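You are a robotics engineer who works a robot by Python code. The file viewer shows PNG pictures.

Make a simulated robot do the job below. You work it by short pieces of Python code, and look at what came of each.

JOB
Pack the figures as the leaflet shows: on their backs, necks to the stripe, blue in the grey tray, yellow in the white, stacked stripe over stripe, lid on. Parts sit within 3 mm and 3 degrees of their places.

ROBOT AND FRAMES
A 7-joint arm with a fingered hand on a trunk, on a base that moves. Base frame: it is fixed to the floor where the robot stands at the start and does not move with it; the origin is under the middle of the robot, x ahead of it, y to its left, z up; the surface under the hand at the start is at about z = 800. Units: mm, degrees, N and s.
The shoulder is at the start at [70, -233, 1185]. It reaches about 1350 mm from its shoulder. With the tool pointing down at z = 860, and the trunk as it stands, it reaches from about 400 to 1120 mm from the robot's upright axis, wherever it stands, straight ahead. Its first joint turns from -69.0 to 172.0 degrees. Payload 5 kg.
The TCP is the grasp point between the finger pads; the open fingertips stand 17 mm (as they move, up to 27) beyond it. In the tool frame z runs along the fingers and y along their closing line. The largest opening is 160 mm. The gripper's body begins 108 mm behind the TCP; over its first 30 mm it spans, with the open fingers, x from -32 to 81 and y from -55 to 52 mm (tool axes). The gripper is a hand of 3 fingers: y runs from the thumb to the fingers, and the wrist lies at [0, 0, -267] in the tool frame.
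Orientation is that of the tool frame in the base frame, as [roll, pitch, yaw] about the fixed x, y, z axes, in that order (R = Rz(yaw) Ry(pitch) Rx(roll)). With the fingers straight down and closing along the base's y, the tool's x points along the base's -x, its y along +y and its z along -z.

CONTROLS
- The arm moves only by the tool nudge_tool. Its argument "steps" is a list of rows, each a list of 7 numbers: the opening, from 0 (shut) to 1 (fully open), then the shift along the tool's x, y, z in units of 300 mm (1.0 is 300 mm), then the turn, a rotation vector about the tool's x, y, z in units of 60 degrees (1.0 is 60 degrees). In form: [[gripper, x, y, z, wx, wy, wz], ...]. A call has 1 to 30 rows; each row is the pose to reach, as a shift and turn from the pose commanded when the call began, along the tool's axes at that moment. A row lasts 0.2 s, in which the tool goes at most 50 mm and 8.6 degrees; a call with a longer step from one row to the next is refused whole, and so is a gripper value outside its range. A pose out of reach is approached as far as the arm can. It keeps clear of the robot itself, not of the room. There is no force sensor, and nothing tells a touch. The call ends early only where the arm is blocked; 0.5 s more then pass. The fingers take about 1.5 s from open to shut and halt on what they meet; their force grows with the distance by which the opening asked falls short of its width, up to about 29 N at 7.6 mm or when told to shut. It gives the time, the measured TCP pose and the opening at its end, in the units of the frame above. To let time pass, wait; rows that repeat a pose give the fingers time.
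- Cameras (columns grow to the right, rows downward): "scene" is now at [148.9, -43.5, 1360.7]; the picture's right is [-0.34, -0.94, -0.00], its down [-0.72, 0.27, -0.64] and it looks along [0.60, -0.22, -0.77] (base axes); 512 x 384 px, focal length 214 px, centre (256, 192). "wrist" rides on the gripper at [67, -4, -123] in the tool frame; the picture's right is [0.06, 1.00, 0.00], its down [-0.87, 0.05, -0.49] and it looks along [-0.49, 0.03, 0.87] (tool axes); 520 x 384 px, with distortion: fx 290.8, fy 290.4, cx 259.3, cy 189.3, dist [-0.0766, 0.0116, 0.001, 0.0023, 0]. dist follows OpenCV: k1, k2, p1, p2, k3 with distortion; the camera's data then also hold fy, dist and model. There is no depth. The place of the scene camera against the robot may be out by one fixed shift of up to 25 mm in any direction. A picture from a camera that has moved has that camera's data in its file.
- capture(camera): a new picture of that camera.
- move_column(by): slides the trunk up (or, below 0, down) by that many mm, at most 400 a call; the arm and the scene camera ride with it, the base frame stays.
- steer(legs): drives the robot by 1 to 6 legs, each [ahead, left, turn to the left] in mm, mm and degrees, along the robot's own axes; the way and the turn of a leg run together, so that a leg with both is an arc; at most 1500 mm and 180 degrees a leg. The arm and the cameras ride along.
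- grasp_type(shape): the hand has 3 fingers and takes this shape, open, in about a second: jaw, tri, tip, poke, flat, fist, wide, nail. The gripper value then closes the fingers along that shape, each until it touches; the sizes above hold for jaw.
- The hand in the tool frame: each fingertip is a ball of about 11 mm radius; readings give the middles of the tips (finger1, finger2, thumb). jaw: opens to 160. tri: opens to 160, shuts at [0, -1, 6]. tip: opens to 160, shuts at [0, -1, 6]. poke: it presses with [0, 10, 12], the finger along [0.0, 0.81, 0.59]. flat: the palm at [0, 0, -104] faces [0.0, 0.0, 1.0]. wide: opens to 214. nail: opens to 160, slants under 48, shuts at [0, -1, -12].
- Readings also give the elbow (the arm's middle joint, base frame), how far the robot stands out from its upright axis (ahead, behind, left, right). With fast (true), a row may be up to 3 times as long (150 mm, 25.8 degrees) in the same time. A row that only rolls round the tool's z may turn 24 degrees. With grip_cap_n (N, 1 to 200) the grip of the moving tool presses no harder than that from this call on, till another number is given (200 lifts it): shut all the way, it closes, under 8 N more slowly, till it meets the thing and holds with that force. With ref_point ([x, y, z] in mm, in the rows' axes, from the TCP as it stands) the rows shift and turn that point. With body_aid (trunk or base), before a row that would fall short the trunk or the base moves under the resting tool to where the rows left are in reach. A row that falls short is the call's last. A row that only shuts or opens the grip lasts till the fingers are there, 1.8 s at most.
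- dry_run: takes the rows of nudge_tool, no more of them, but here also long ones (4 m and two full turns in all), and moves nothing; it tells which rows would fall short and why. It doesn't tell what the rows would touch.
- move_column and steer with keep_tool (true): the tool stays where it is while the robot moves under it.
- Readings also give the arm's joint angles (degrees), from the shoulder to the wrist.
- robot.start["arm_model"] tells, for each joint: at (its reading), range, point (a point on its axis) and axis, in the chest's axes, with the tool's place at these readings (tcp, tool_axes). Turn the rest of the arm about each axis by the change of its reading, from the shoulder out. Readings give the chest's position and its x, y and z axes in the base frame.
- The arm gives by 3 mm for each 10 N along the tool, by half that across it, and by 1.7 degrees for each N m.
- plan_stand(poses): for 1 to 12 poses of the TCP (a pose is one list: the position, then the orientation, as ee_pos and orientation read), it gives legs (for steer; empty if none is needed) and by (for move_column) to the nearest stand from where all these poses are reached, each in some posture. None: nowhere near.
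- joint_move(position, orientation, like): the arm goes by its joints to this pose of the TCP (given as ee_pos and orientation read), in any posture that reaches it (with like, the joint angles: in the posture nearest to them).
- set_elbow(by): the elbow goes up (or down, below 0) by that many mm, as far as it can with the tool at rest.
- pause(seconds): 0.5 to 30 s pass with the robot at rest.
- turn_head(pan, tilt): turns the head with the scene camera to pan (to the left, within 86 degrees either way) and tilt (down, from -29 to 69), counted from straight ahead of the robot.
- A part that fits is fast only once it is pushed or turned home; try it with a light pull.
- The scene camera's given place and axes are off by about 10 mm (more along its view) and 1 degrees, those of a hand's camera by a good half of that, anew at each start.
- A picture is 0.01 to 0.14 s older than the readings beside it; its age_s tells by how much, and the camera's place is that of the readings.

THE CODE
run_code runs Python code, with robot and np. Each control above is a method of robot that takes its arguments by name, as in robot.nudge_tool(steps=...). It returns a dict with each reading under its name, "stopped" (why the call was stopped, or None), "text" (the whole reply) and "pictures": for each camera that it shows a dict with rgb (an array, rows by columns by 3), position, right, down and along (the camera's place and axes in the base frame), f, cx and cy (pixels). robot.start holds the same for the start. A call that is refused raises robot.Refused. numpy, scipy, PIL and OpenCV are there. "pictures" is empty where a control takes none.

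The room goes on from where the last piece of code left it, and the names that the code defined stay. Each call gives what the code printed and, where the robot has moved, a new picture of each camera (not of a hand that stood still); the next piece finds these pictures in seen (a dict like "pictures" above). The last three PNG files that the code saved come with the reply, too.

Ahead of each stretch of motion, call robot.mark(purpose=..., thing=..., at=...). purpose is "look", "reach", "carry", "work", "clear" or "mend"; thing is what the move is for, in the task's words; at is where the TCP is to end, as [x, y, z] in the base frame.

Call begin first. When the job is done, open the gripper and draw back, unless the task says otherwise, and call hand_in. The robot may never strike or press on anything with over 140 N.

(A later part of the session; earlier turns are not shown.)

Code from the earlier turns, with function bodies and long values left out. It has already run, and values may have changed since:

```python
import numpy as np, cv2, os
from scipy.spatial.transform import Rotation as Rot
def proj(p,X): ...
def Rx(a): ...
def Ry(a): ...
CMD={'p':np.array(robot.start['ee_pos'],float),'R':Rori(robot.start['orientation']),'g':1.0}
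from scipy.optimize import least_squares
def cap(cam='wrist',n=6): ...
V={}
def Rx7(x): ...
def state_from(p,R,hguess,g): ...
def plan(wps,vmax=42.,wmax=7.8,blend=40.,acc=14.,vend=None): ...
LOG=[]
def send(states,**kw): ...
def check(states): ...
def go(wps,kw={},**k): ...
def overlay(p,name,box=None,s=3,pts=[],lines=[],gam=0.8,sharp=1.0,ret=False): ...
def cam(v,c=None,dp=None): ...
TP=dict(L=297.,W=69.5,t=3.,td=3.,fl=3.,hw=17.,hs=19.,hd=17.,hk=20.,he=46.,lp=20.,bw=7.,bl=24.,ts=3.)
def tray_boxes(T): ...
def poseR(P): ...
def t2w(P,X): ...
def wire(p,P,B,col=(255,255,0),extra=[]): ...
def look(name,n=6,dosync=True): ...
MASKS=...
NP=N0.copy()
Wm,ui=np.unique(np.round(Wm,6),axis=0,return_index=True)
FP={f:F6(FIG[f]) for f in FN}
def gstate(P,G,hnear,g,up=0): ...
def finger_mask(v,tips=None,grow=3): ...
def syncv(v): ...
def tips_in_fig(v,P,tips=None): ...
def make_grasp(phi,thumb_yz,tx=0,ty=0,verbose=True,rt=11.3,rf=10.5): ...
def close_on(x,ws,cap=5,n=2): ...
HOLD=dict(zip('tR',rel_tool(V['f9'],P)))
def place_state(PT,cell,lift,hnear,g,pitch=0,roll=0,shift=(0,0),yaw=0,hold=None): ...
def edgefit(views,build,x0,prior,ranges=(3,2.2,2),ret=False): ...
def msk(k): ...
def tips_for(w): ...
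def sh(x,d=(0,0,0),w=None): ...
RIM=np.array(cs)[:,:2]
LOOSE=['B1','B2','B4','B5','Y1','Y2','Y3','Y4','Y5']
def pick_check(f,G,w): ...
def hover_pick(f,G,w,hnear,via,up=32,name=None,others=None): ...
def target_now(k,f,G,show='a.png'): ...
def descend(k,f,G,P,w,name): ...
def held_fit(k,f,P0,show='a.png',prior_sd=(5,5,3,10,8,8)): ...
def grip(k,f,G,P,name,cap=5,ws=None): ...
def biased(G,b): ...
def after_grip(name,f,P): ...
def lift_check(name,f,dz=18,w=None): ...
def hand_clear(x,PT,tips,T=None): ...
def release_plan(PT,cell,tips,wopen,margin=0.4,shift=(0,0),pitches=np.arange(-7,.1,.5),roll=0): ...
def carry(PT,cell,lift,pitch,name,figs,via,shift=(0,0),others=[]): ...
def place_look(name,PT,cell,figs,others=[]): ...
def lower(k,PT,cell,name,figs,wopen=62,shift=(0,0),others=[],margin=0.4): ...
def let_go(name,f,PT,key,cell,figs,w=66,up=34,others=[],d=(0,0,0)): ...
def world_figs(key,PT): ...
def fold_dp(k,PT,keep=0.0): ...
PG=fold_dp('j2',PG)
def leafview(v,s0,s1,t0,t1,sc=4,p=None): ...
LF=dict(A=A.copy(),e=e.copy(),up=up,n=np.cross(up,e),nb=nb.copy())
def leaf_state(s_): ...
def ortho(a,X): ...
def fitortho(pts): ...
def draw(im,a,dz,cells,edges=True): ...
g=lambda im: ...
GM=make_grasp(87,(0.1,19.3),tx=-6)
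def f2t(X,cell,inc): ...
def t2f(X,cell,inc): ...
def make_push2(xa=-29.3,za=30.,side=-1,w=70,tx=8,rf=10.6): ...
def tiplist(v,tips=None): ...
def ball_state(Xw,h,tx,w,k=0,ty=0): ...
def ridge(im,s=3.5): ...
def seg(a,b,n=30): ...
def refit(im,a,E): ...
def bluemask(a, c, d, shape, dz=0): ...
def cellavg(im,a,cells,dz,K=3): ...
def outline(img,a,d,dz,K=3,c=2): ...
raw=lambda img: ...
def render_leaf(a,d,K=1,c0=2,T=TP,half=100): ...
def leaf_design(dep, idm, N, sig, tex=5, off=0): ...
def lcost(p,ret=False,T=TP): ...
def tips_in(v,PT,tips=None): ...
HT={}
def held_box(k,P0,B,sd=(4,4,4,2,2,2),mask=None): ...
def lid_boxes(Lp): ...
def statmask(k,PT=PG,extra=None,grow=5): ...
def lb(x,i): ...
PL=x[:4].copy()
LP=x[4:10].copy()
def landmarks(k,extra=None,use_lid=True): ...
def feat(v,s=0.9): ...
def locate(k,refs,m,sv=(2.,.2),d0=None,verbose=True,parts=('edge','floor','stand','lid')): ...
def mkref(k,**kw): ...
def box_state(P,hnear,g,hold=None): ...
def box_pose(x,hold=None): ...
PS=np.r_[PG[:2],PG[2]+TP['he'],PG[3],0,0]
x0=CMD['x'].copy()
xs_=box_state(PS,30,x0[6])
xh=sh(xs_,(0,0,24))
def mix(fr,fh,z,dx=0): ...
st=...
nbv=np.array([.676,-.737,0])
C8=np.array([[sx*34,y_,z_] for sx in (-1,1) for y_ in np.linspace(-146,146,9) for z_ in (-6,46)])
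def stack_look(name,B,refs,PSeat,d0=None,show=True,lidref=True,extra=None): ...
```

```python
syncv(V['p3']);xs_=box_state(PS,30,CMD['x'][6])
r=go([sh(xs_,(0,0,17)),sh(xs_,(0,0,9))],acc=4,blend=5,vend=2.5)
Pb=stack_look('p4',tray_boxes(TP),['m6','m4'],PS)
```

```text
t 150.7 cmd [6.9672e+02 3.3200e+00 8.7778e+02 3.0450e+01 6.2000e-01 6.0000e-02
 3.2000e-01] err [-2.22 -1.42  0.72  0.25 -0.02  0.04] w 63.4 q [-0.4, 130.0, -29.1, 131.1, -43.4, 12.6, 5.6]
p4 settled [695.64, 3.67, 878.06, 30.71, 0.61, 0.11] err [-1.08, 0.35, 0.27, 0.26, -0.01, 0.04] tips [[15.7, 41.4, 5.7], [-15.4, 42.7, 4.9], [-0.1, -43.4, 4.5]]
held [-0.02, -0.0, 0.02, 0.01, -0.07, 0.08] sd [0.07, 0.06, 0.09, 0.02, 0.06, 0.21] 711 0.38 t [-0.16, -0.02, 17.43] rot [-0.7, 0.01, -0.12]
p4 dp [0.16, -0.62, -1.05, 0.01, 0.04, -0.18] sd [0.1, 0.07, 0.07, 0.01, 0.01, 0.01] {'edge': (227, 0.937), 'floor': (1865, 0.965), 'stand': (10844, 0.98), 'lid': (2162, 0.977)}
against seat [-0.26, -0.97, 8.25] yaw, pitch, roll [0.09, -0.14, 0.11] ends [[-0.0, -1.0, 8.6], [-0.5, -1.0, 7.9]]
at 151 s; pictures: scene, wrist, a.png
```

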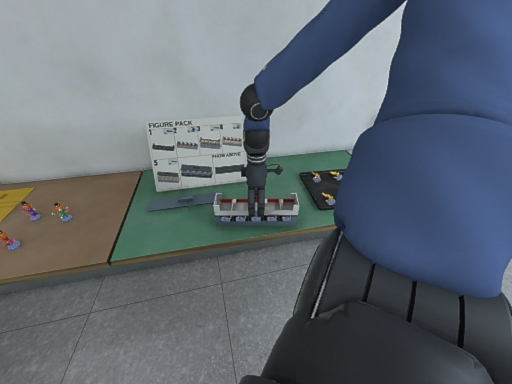

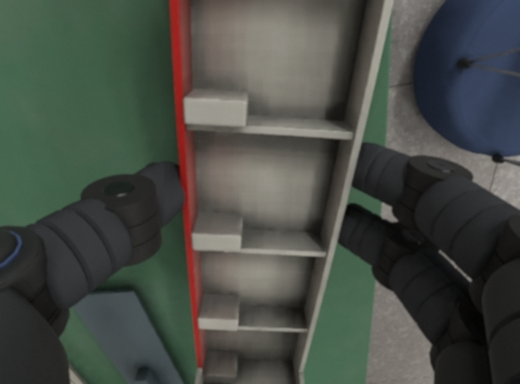

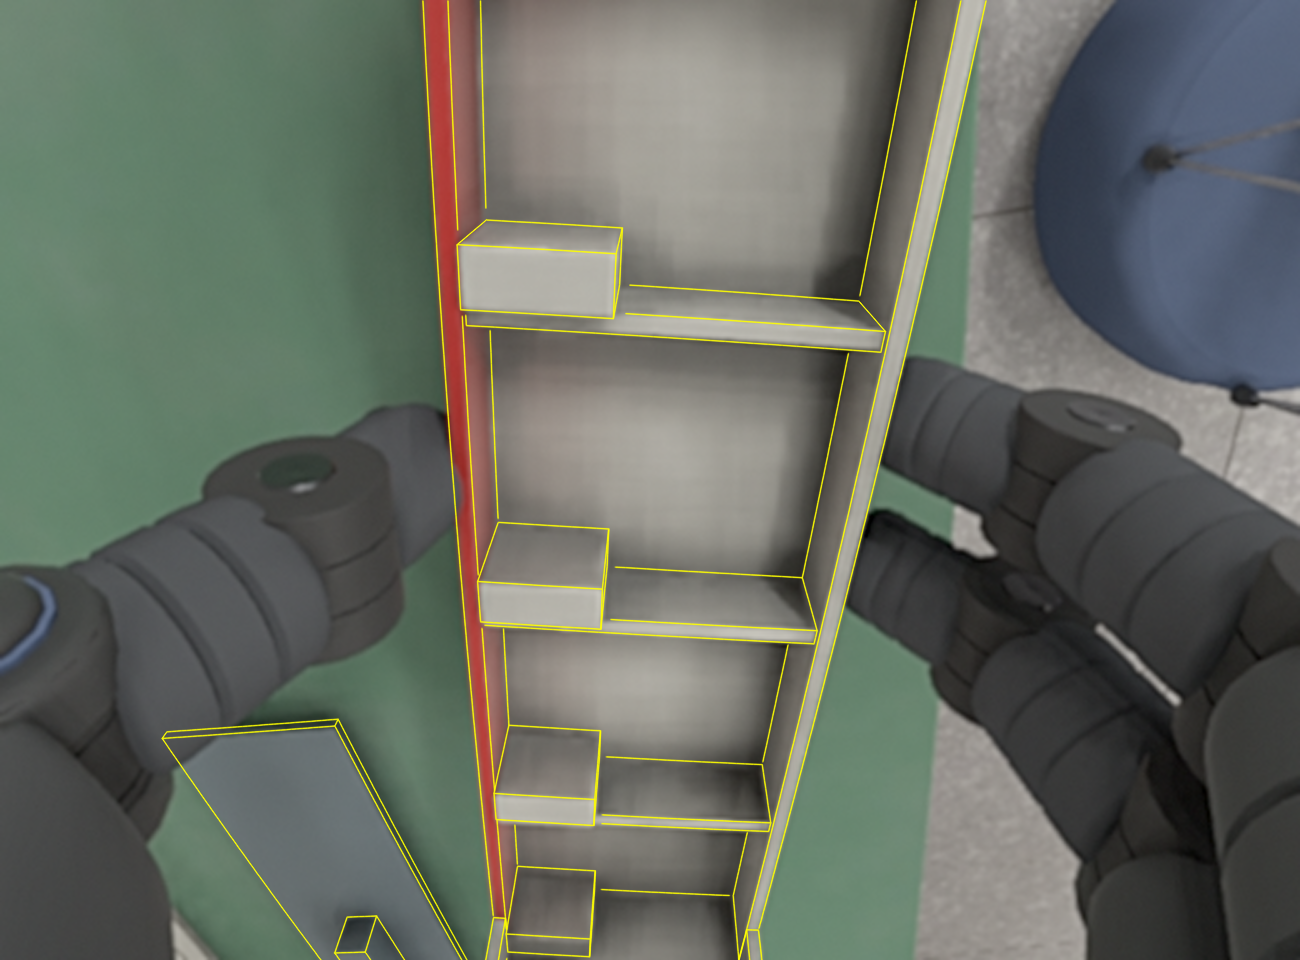

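```python
syncv(V['p4']);xs_=box_state(PS,30,CMD['x'][6])
r=send([sh(xs_,(0,0,z)) for z in (7.5,6,4,2,0.6,0)])
Pb=stack_look('p5',tray_boxes(TP),['m6','m4'],PS)
```

```text
t 152.0 cmd [ 6.9671e+02  3.3300e+00  8.6876e+02  3.0440e+01  7.0000e-01 -1.0000e-02
  3.2000e-01] err [-0.61 -0.63  1.74  0.16 -0.1   0.11] w 63.4 q [-1.1, 129.3, -29.0, 131.0, -43.4, 11.8, 5.7]
p5 settled [697.42, 4.21, 867.98, 30.76, 0.63, 0.0] err [0.7, 0.88, -0.78, 0.32, -0.07, 0.01] tips [[15.7, 41.4, 5.7], [-15.4, 42.7, 4.9], [-0.1, -43.4, 4.5]]
held [0.03, -0.01, 0.09, 0.0, 0.16, 0.09] sd [0.06, 0.06, 0.08, 0.02, 0.06, 0.21] 709 0.38 t [-0.18, -0.04, 17.34] rot [-0.79, -0.15, -0.12]
p5 dp [-0.92, -0.49, 1.83, -0.03, 0.14, -0.28] sd [0.11, 0.07, 0.07, 0.01, 0.01, 0.01] {'edge': (206, 0.931), 'floor': (1862, 0.967), 'stand': (10715, 0.98), 'lid': (1977, 0.974)}
against seat [-0.45, -0.02, 1.14] yaw, pitch, roll [0.05, 0.01, 0.2] ends [[-0.3, -0.0, 1.1], [-0.6, -0.0, 1.2]]
at 152 s; pictures: scene, wrist, a.png
```

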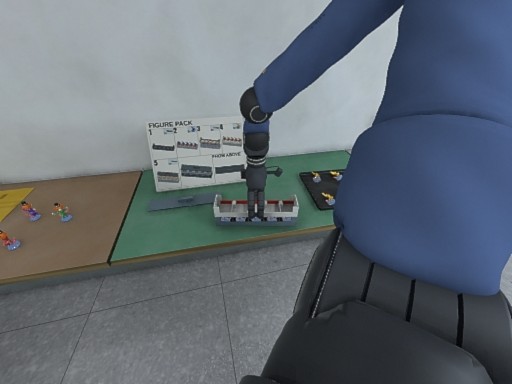

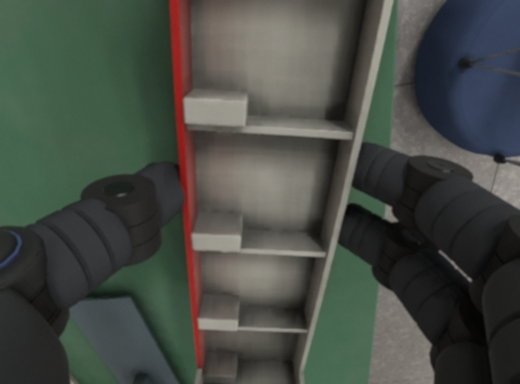

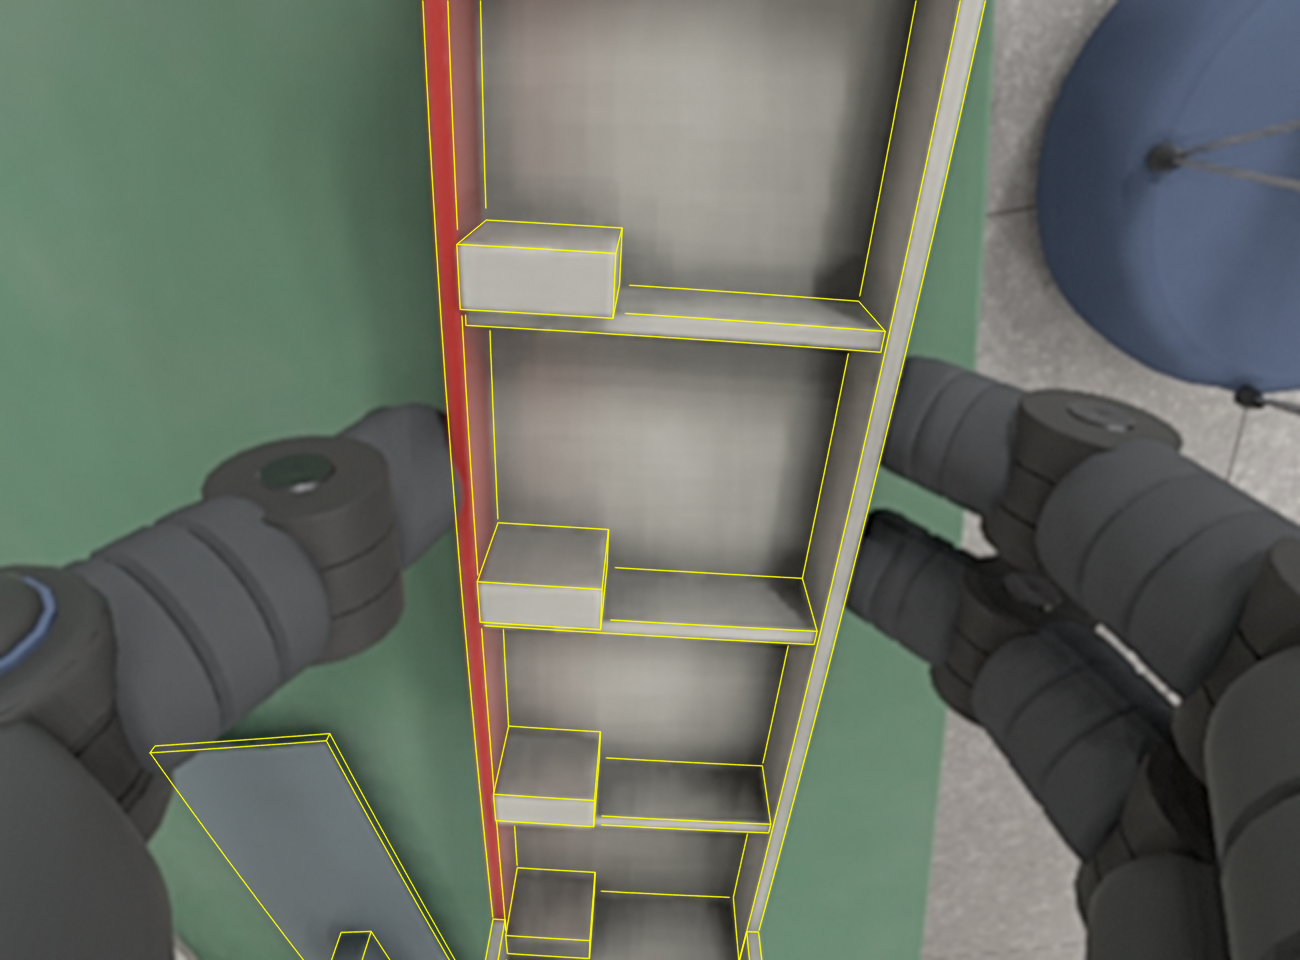

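```python
x0=CMD['x'].copy()
robot.mark(purpose='work',thing='white tray',at=[float(q) for q in x0[:3]])
r=send([sh(x0,(0,0,-1.2)),sh(x0,(0,0,-2.5))])
Pb=stack_look('p6',tray_boxes(TP),['m6','m4'],PS,show=False)
```

```text
t 152.7 cmd [ 6.9671e+02  3.3300e+00  8.6626e+02  3.0440e+01  7.0000e-01 -1.0000e-02
  3.2000e-01] err [ 0.19 -0.73  2.94  0.26 -0.2   0.01] w 63.6 q [-1.2, 129.1, -29.0, 130.9, -43.4, 11.9, 5.5]
p6 settled [696.84, 3.57, 868.81, 30.66, 0.5, -0.11] err [0.13, 0.24, 2.55, 0.22, -0.2, -0.1] tips [[15.7, 41.4, 5.7], [-15.7, 42.4, 6.2], [-0.1, -43.4, 4.5]]
held [0.05, 0.02, 0.58, -0.03, -0.07, 1.04] sd [0.06, 0.06, 0.08, 0.02, 0.06, 0.21] 670 0.3 t [-0.24, -0.05, 16.76] rot [-1.83, -0.08, -0.09]
p6 dp [-0.27, 0.25, 0.04, -0.07, 0.21, -0.14] sd [0.11, 0.07, 0.08, 0.01, 0.01, 0.01] {'edge': (203, 0.94), 'floor': (1872, 0.967), 'stand': (10818, 0.979), 'lid': (1907, 0.972)}
against seat [-0.54, 0.17, 0.76] yaw, pitch, roll [0.05, -0.03, 1.38] ends [[-0.4, 0.2, 0.8], [-0.7, 0.2, 0.7]]
at 153 s; pictures: scene, wrist
```

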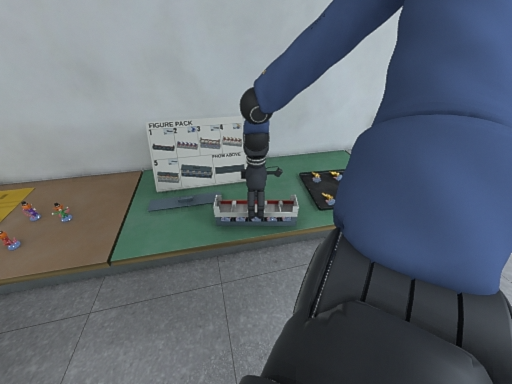

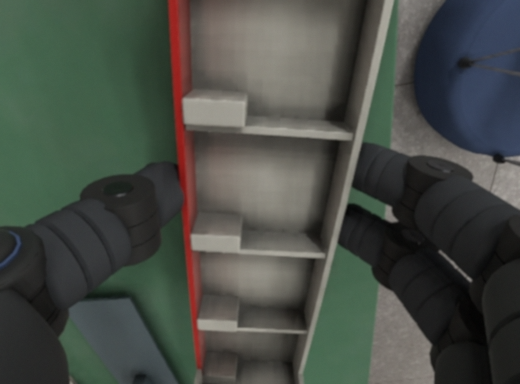

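```python
syncv(V['p5']);CMD['x'][2]-=3.6;CMD['p']=CMD['x'][:3].copy()
x0=CMD['x'].copy();x0[2]+=3.3
CMD['x'][6]=52/160
st=[sh(x0,(0,0,0),60),sh(x0,(0,0,0),80),sh(x0,(0,0,2),84),sh(x0,(0,0,14),84),sh(x0,(0,0,32),84),sh(x0,(0,0,46),84),sh(x0,(0,0,54),84)]
print(np.round(CMD['x'],2),np.round(LOG[-1][0],2),np.round(LOG[-1][1],2))
```

```text
[6.9649e+02 3.7200e+00 8.6621e+02 3.0490e+01 5.9000e-01 1.4000e-01
 3.2000e-01] [ 6.9671e+02  3.3300e+00  8.6626e+02  3.0440e+01  7.0000e-01 -1.0000e-02
  3.2000e-01] [ 6.969e+02  2.600e+00  8.692e+02  3.070e+01  5.000e-01 -0.000e+00
  3.200e-01]
at 153 s; pictures: none, as the robot has not moved
```

```python
x0=CMD['x'].copy()
st=[sh(x0,(0,0,1),66),sh(x0,(0,0,2.5),84),sh(x0,(0,0,6),84),sh(x0,(0,0,18),84),sh(x0,(0,0,36),84),sh(x0,(0,0,50),84),sh(x0,(0,0,58),84)]
robot.mark(purpose='clear',thing='white tray',at=[float(q) for q in st[-1][:3]])
r=send(st)
PS[2]=PG[2]+TP['he']+1.0
v=look('p7',8,dosync=False);MASKS['p7']=finger_mask(v);v['dp']=np.zeros(6)
v['dp']=locate('p7',['m6','m4'],statmask('p7',extra=[(PS,46)]))
x,s,n,e=edgefit([(v,MASKS['p7'])],lambda x,i:(cam(v),x,tray_boxes(TP),[]),PS,(PS,(4,4,4,2,2,2)),ranges=(4,3,2.2,2,2))
print(np.round((x[:3]-PS[:3])@poseR(PS),2),np.round(x[3:]-PS[3:],2),np.round(s,2),n,e)
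p=cam(v);overlay(v,'a.png',(100,0,420,384),3.3,lines=wire(p,x,tray_boxes(TP)),gam=0.8)
sc=cap('scene',10);overlay(sc,'b.png',(200,175,315,240),10,gam=0.8)
```

```text
t 154.6 cmd [6.9649e+02 3.7200e+00 9.2421e+02 3.0490e+01 5.9000e-01 1.4000e-01
 5.2000e-01] err [-1.79 -1.22  2.29  0.11  0.11 -0.04] w 82.5 q [3.2, 133.8, -28.6, 131.3, -44.4, 17.9, 5.7]
p7 settled [696.85, 5.1, 925.86, 30.87, 0.57, 0.02] err [0.36, 1.38, 1.65, 0.39, -0.01, -0.12] tips [[14.9, 52.8, 5.7], [-14.5, 52.1, 5.9], [0.3, -53.1, 4.6]]
p7 dp [-0.47, -1.7, -2.13, -0.03, -0.03, -0.31] sd [0.12, 0.09, 0.07, 0.01, 0.02, 0.02] {'edge': (715, 0.824), 'floor': (3643, 0.801), 'stand': (14174, 0.916), 'lid': (2332, 0.963)}
[ 0.13 -0.16 -0.82] [ 0.18 -0.06  0.73] [0.08 0.07 0.15 0.03 0.1  0.2 ] 800 0.19
at 155 s; pictures: scene, wrist, a.png, b.png
```

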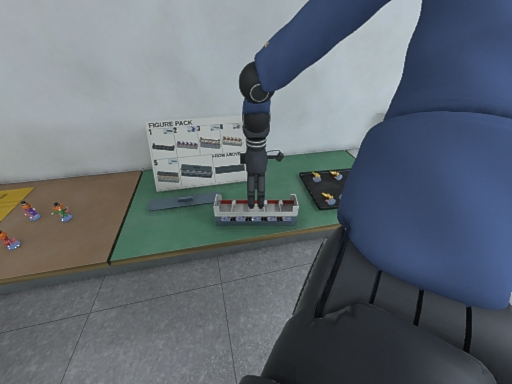

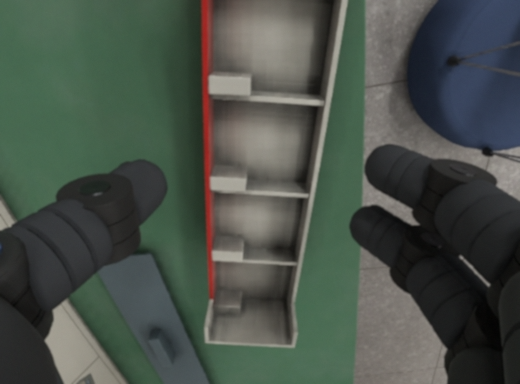

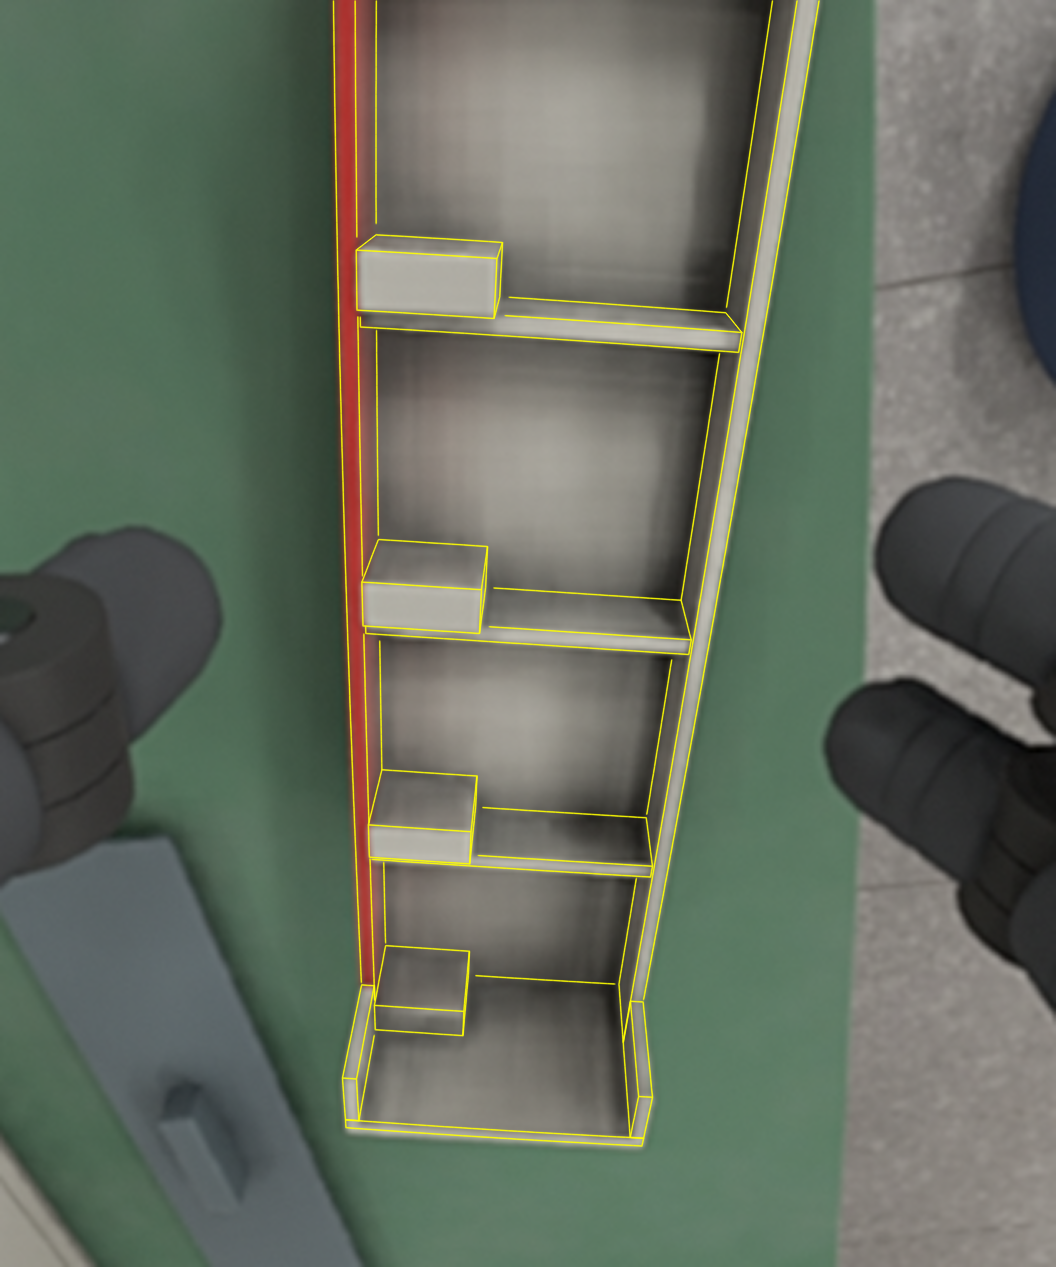

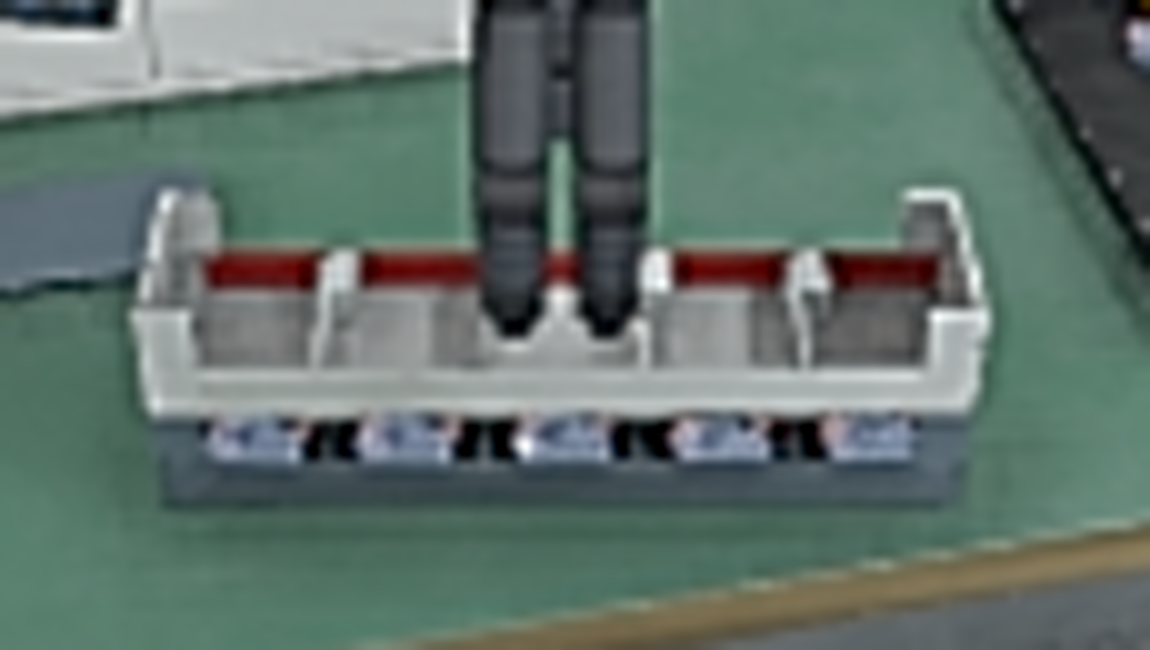

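```python
PWT=np.r_[PG[:2],PG[2]+TP['he']+0.6,PG[3]+0.1]
def hold_of(G,press=(2.3,1.0)):
    # nominal hold: figure pose in the tool frame
    return dict(t=-G['R'].T@(G['tcp']),R=G['R'].T)
def tips_held(w=49.5,free=None):
    t=np.array([[15,35.3,6.1],[-15,35.3,6.1],[0,-35.8,4.9]])
    if free is not None: t[free,1]=30.2
    return t
for phi,ty_,roll,sy in ((78,0,0,0),(78,0,0,2),(78,5,-5,.5),(78,-5,-5,.5),(78,6,-6,1),(78,-6,-6,1)):
    G=make_grasp(phi,(1.0,19.3),tx=-6.3,ty=ty_);HOLD.update(hold_of(G))
    try:
        l,pi=release_plan(PWT,0,tips_held(free=1),64,margin=.5,shift=(1.2,sy),roll=roll);x=place_state(PWT,0,l,30,.25,pitch=pi,roll=roll,shift=(1.2,sy));print('    ',phi,ty_,roll,sy,np.round(x[3:6],1),hand_clear(x,PWT,tips_held(free=1)))
    except Exception as ex:
        x=place_state(PWT,0,7,30,.25,pitch=-4,roll=roll,shift=(1.2,sy));print('     none',phi,ty_,roll,sy,np.round(x[3:6],1),hand_clear(x,PWT,tips_held(free=1)))
for f in LOOSE:
    P=FP[f];print(f,np.round(P[[0,1,3]],1),'rim corners in fig',np.round((RIM-P[:2])@poseR(P)[:2,:2]).tolist())
```

```text
phi 78 w 52.8 gaps [ 0. inf] balls [[-38.8, 1.8, 26.3], [-32.6, 31.1, 26.3], [37.0, 1.0, 19.3]] nt [ 0.98 -0.04  0.17] nf [[-1.0, 0.0, 0.0], None]
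     none 78 0 0 0 [18.7 -2.4 -0.8] (array([-0.4,  3.1, -1.1]), [[-36.0, -117.1, 31.9], [-24.8, -88.8, 32.1], [36.7, -117.1, 30.3]])
phi 78 w 52.8 gaps [ 0. inf] balls [[-38.8, 1.8, 26.3], [-32.6, 31.1, 26.3], [37.0, 1.0, 19.3]] nt [ 0.98 -0.04  0.17] nf [[-1.0, 0.0, 0.0], None]
release lift 7.2 pitch -6.0 drops [4.8 7.3]
     78 0 0 2 [18.7 -0.4 -1.2] (array([0.7, 2.1, 0.5]), [[-36.8, -115.1, 30.7], [-25.6, -86.8, 31.4], [35.9, -115.1, 31.7]])
phi 78 w 52.9 gaps [ 0. inf] balls [[-38.8, 2.1, 27.6], [-32.7, 31.3, 25.0], [37.0, 1.0, 19.3]] nt [ 0.98 -0.04  0.17] nf [[-1.0, 0.0, 0.0], None]
release lift 8.8 pitch -3.0 drops [7.6 8.9]
     78 5 -5 0.5 [18.1 -2.3  9.3] (array([2.7, 2. , 0.5]), [[-35.6, -113.9, 35.6], [-24.3, -86.1, 30.6], [37.0, -114.9, 31.6]])
phi 78 w 52.8 gaps [ 0. inf] balls [[-38.9, 1.6, 25.0], [-32.5, 30.8, 27.6], [37.0, 1.0, 19.3]] nt [ 0.98 -0.04  0.17] nf [[-1.0, 0.0, 0.0], None]
release lift 7.8 pitch -5.0 drops [5.8 7.9]
     78 -5 -5 0.5 [18.5 -0.4 -1.2] (array([0.6, 2.3, 0.6]), [[-36.4, -114.6, 30.8], [-25.1, -86.3, 31.3], [36.3, -114.9, 31.8]])
phi 78 w 53.0 gaps [ 0. inf] balls [[-38.8, 2.2, 27.9], [-32.8, 31.4, 24.7], [37.0, 1.0, 19.3]] nt [ 0.98 -0.04  0.17] nf [[-1.0, 0.0, 0.0], None]
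release lift 9.4 pitch -2.5 drops [8.4 9.4]
     78 6 -6 1 [18.  -2.6 11.3] (array([3.7, 2.1, 0.8]), [[-35.4, -112.8, 36.8], [-24.1, -85.2, 30.6], [37.1, -114.1, 31.8]])
phi 78 w 52.8 gaps [ 0. inf] balls [[-38.9, 1.6, 24.7], [-32.5, 30.7, 27.8], [37.0, 1.0, 19.3]] nt [ 0.98 -0.04  0.17] nf [[-1.0, 0.0, 0.0], None]
release lift 8.0 pitch -5.0 drops [6.  8.1]
     78 -6 -6 1 [18.5 -0.2 -1.2] (array([0.5, 2.3, 0.8]), [[-36.4, -113.7, 30.7], [-25.0, -85.5, 31.3], [36.3, -114.1, 32.0]])
Y1 [ 582.6 -385.1  -66.2] rim corners in fig [[-221.0, 10.0], [25.0, 80.0], [112.0, -242.0], [-123.0, -333.0]]
Y2 [ 507.4 -449.6  -33.7] rim corners in fig [[-154.0, 223.0], [91.0, 149.0], [-9.0, -169.0], [-256.0, -119.0]]
Y3 [ 486.5 -251.8  -48.3] rim corners in fig [[-44.0, 61.0], [212.0, 51.0], [196.0, -282.0], [-56.0, -296.0]]
Y4 [ 422.8 -298.2 -123.6] rim corners in fig [[-144.0, 0.0], [-70.0, 246.0], [248.0, 145.0], [198.0, -102.0]]
Y5 [ 298.8 -399.6 -116.8] rim corners in fig [[-289.0, 83.0], [-186.0, 317.0], [118.0, 179.0], [38.0, -60.0]]
at 155 s; pictures: none, as the robot has not moved
```

```python
S=Wm@NP;COM=np.array([-8,1.5,16.])
for roll in range(-24,25,3):
    best=[]
    for pi in np.arange(-8,8.1,.5):
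        R=Ry(pi)@Rx(roll);X=(S[:,:3]-COM)@R.T;best.append(-(X[:,2]-S[:,3]).min())
    print(roll,round(min(best),2),end=' | ')
G0n=make_grasp(78.5,(1.4,19.3),tx=-6.3,ty=-5)
G4n=make_grasp(100.5,(1.0,19.3),tx=-7.8)
for f,G,w,b in (('Y5',G0n,62,1.5),('Y4',G0n,64,2.2),('Y4',GM,64,2.2),('Y3',G4n,64,2.2)): print(f,pick_check(f,biased(G,b),w),pick_check(f,biased(G,b),52))
```

```text
-24 15.77 | -21 15.82 | -18 15.85 | -15 15.82 | -12 15.78 | -9 15.82 | -6 15.84 | -3 15.84 | 0 15.78 | 3 15.89 | 6 16.37 | 9 16.8 | 12 17.17 | 15 17.54 | 18 17.82 | 21 18.14 | 24 18.6 | phi 78.5 w 52.8 gaps [ 0. inf] balls [[-38.9, 1.3, 25.0], [-32.8, 30.6, 27.6], [37.0, 1.4, 19.3]] nt [ 0.99 -0.01  0.17] nf [[-1.0, -0.0, 0.0], None]
phi 100.5 w 53.0 gaps [inf  0.] balls [[-33.3, -27.3, 28.3], [-38.8, 2.2, 28.3], [37.0, 1.0, 19.3]] nt [ 0.98 -0.04  0.17] nf [None, [-1.0, 0.0, 0.04]]
Y5 ('h -38', 'rim', [10.5, 39.1, 1.8], 'nb', [81.4, 72.7, 161.1]) ('h -38', 'rim', [11.2, 40.0, 6.8], 'nb', [85.6, 77.4, 156.2])
Y4 ('h -45', 'rim', [16.3, 45.8, 37.7], 'nb', [9.1, 11.1, 72.8]) ('h -45', 'rim', [16.7, 46.2, 37.1], 'nb', [13.5, 16.1, 78.7])
Y4 ('h -37', 'rim', [5.5, 32.4, 36.9], 'nb', [12.2, 6.9, 73.2]) ('h -37', 'rim', [6.3, 33.7, 35.5], 'nb', [16.6, 11.4, 78.8])
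Y3 ('h 52', 'rim', [1.5, 1.3, 40.6], 'nb', [19.3, 47.6, 51.1]) ('h 52', 'rim', [2.8, 0.6, 42.0], 'nb', [17.2, 46.4, 46.9])
at 155 s; pictures: none, as the robot has not moved
```

```python
G0n=make_grasp(79.0,(2.0,19.3),tx=-6.3);G0b=biased(G0n,1.6)
print(pick_check('Y5',G0b,62))
syncv(V['p7'])
v=hover_pick('Y5',G0b,62,-30,[(0.15,930),(0.55,922),(0.92,895)],name='q0')
P=target_now('q0','Y5',G0b)
```

```text
phi 79.0 w 52.8 gaps [ 0. inf] balls [[-38.8, 1.4, 26.3], [-33.1, 30.9, 26.3], [37.0, 2.0, 19.3]] nt [0.98 0.04 0.17] nf [[-1.0, -0.0, 0.0], None]
('h -38', 'rim', [11.2, 39.0, 2.1], 'nb', [81.2, 71.8, 160.7])
t 159.6 cmd [ 3.0742e+02 -4.0321e+02  8.6246e+02 -3.7770e+01 -6.3000e+00 -0.0000e+00
  3.9000e-01] err [-0.92 -0.59  3.34  0.17 -0.    0.  ] w 62.2 q [32.8, 130.8, -91.7, 89.5, -36.9, 39.3, 13.3]
q0 settled [308.3, -402.81, 864.64, -37.42, -6.14, -0.14] err [0.88, 0.4, 2.18, 0.35, 0.16, -0.14] tips [[14.5, 41.1, 6.1], [-14.4, 41.9, 6.3], [-0.9, -42.7, 4.5]]
figs ['Y5'] dp [-2.74, -0.73, -0.12, 0.04, 0.03, -0.1]
Y5 moved [-0.0, -0.0, 0.4] 331 0.18 free [0.3, -0.0, -0.2, 0.2, 0.8, 0.4] tcp off [1.2, -1.5, 34.1] turn [0.1, -0.2, -0.2]
at 160 s; pictures: scene, wrist, a.png
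```

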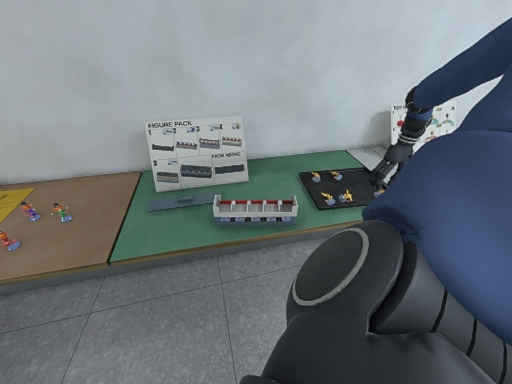

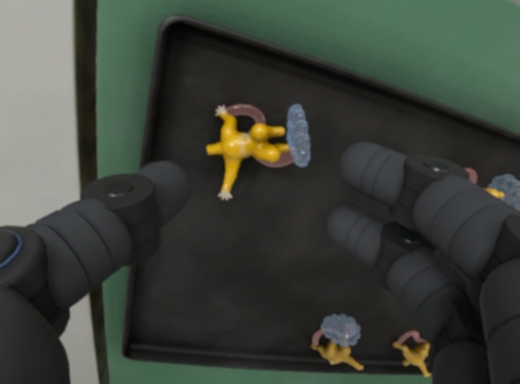

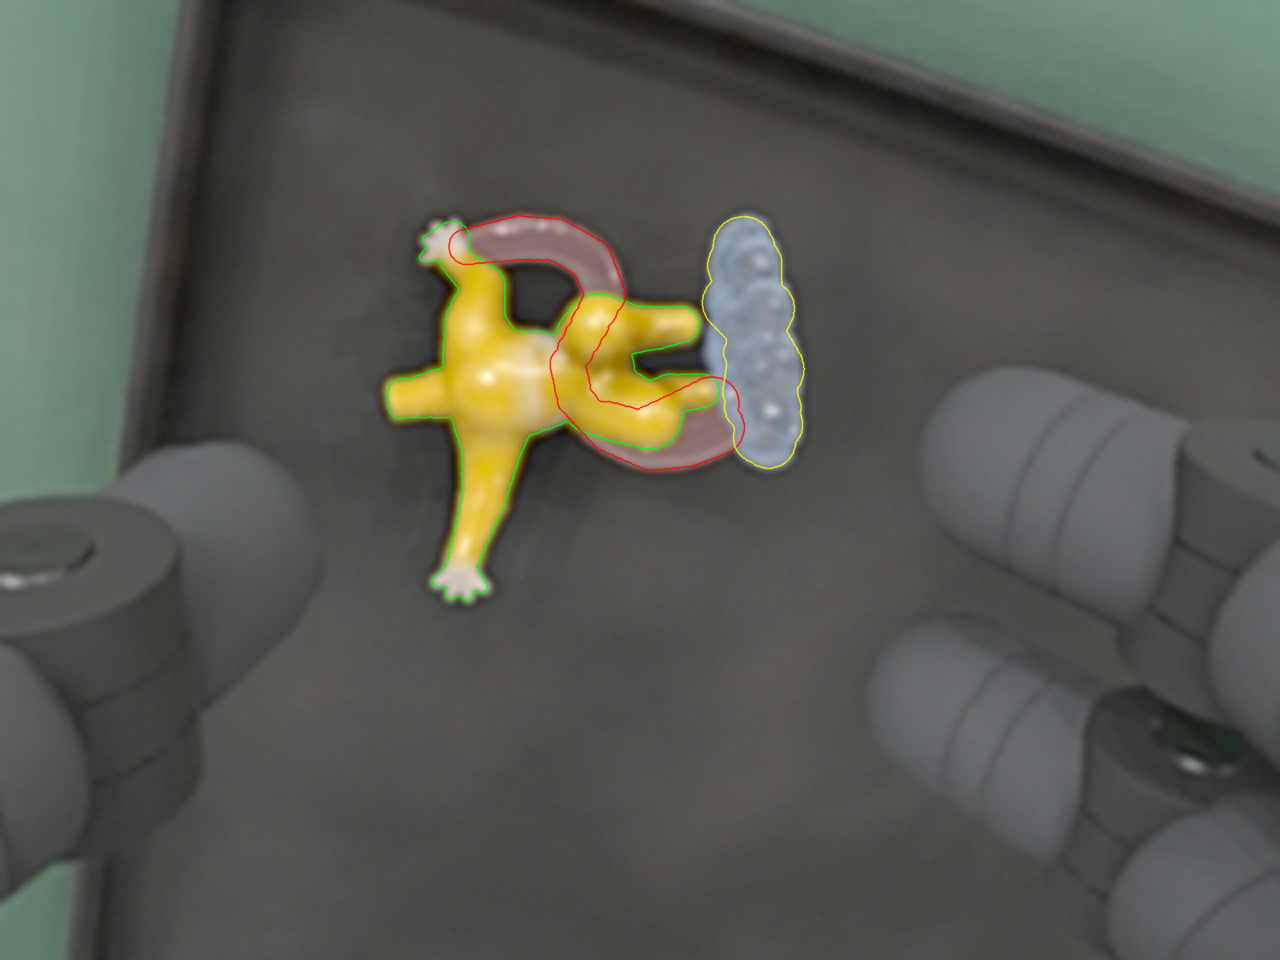

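```python
v=V['q0'];p=cam(v)
ln=[(proj(p,np.c_[np.linspace(a,b,40),np.full(40,818.5)]),(0,255,255)) for a,b in zip(RIM,np.roll(RIM,1,0))]
x=gstate(P,G0b,CMD['x'][3],62/160);Xt=x[:3]+Rx7(x)@tips_for(62)[2]
th=np.linspace(0,2*np.pi,50);ln.append((proj(p,Xt+11.4*np.c_[np.cos(th),np.sin(th),0*th]),(255,0,255)))
overlay(v,'a.png',(120,60,280,220),7,lines=ln,gam=0.45)
```

```text
at 160 s; pictures: a.png
```

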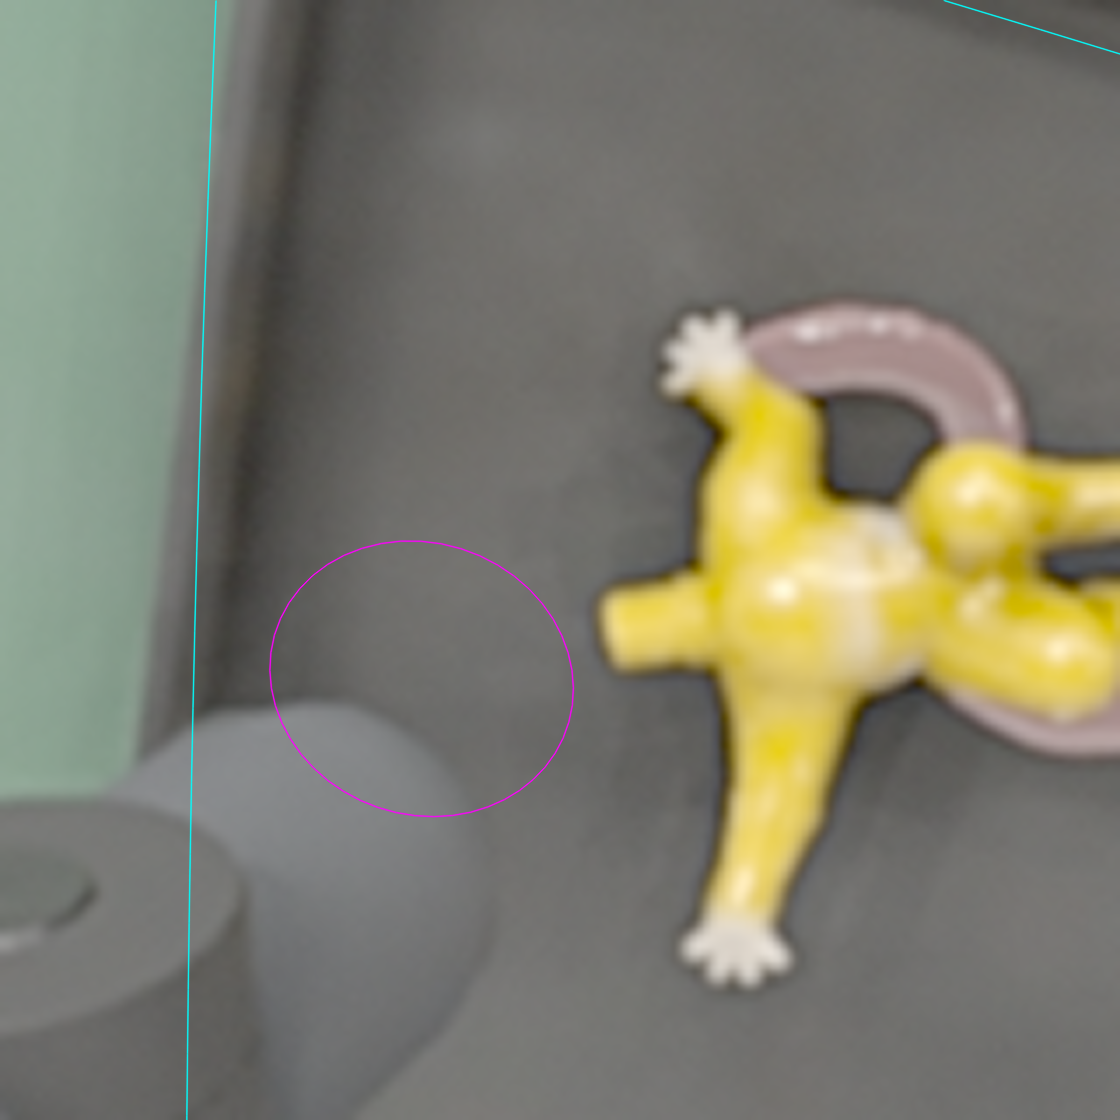

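```python
P=descend('q0','Y5',G0b,P,62,'q1');print(np.round(tips_in_fig(V['q1'],P),1))
```

```text
t 161.2 cmd [ 3.0745e+02 -4.0315e+02  8.3046e+02 -3.7350e+01 -6.3000e+00 -0.0000e+00
  3.9000e-01] err [ 1.35 -1.95  0.64 -0.25 -0.    0.  ] w 62.2 q [34.3, 128.6, -93.8, 89.2, -35.6, 37.3, 13.8]
q1 settled [310.53, -403.53, 829.46, -37.54, -6.21, -0.14] err [3.08, -0.37, -1.01, -0.19, 0.09, -0.14] tips [[14.5, 41.1, 6.1], [-14.4, 41.9, 6.3], [-0.9, -42.7, 4.5]]
figs ['Y5'] dp [-2.47, -0.37, 0.49, 0.04, 0.02, -0.11]
Y5 moved [-0.0, -0.0, 0.2] 401 0.21 free [0.4, 0.1, -0.2, 0.5, 0.7, 0.9] tcp off [0.3, 0.9, -0.5] turn [0.1, -0.1, -0.1]
[[-43.9   4.   26.3]
 [-39.1  32.5  26.3]
 [ 41.    3.   18.8]]
at 161 s; pictures: scene, wrist, a.png
```

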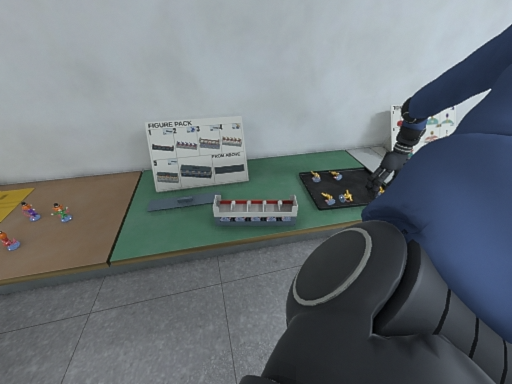

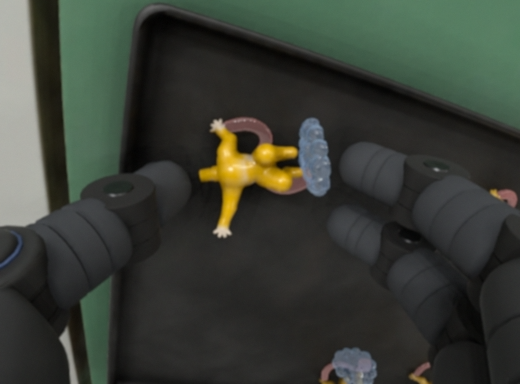

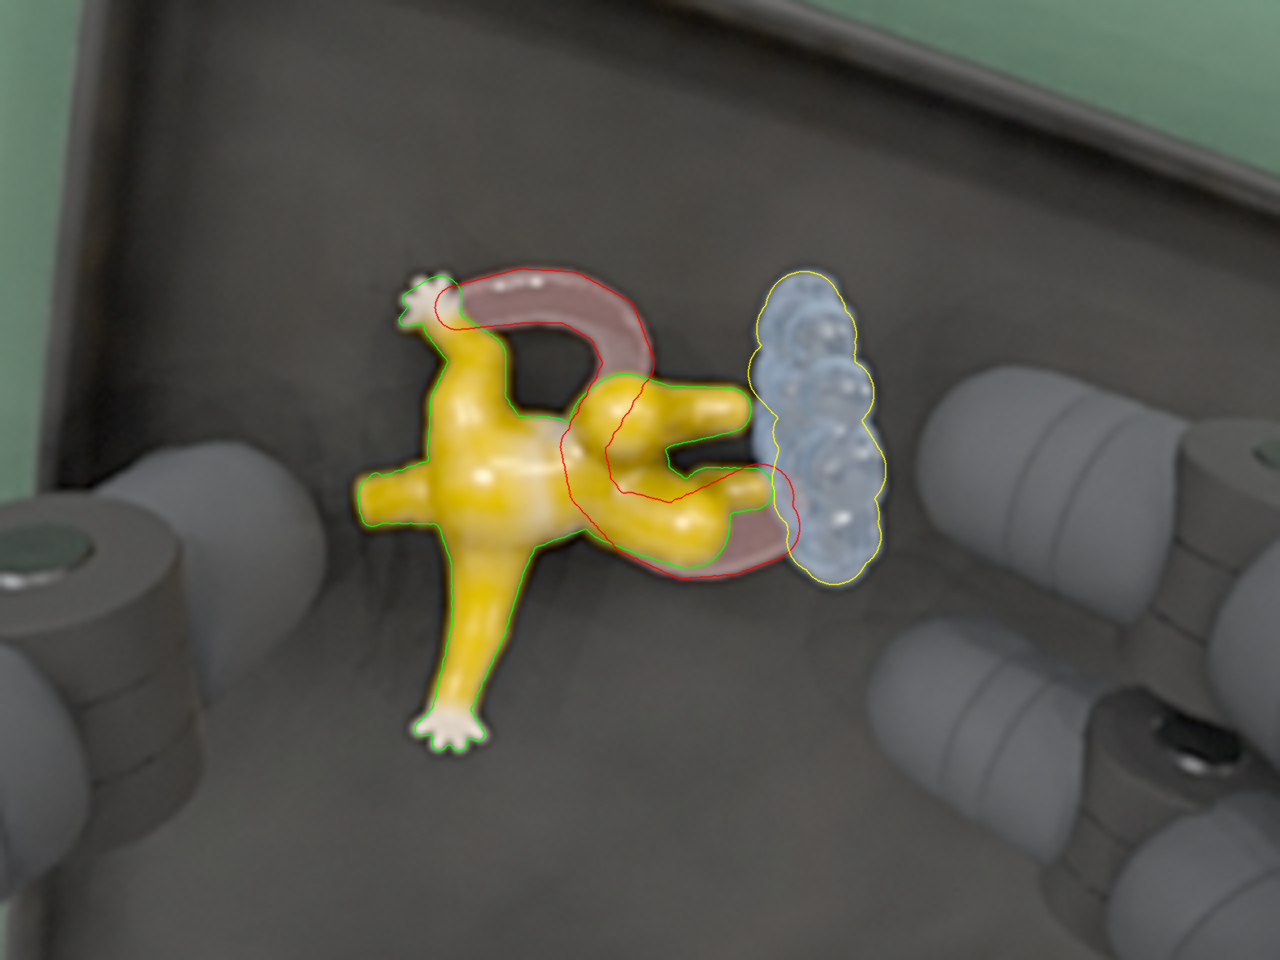

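```python
syncv(V['q1']);x=gstate(P,biased(G0n,2.3),CMD['x'][3],62/160)
close_on(x,[62,58.8,55.6,52.4,49.2,46,42.8,42.8])
Pg=after_grip('q2','Y5',P)
```

```text
t 163.5 cmd [ 3.0785e+02 -4.0264e+02  8.3054e+02 -3.7530e+01 -6.3000e+00  0.0000e+00
  2.7000e-01] err [ 0.65 -0.46  0.56 -0.07 -0.    0.  ] w 45.6 q [34.3, 128.8, -93.8, 89.4, -35.6, 37.2, 13.9]
[[14.9, 35.0, 6.6], [-15.3, 30.8, 5.2], [0.3, -34.2, 4.7]]
q2 settled [310.04, -402.21, 831.66, -37.51, -6.16, -0.23] err [2.19, 0.43, 1.12, 0.03, 0.14, -0.23] tips [[14.9, 35.0, 6.6], [-15.3, 30.8, 5.2], [0.3, -34.2, 4.7]]
d [-3.3, 0.9, -0.4, 0.3, 0.8, 1.5] 355 0.18 tips in fig [[-36.4, 1.3, 25.1], [-26.3, 30.0, 26.1], [34.2, 2.0, 21.5]] t [ 8.9 -2.8 28.8]
at 164 s; pictures: scene, wrist, a.png
```

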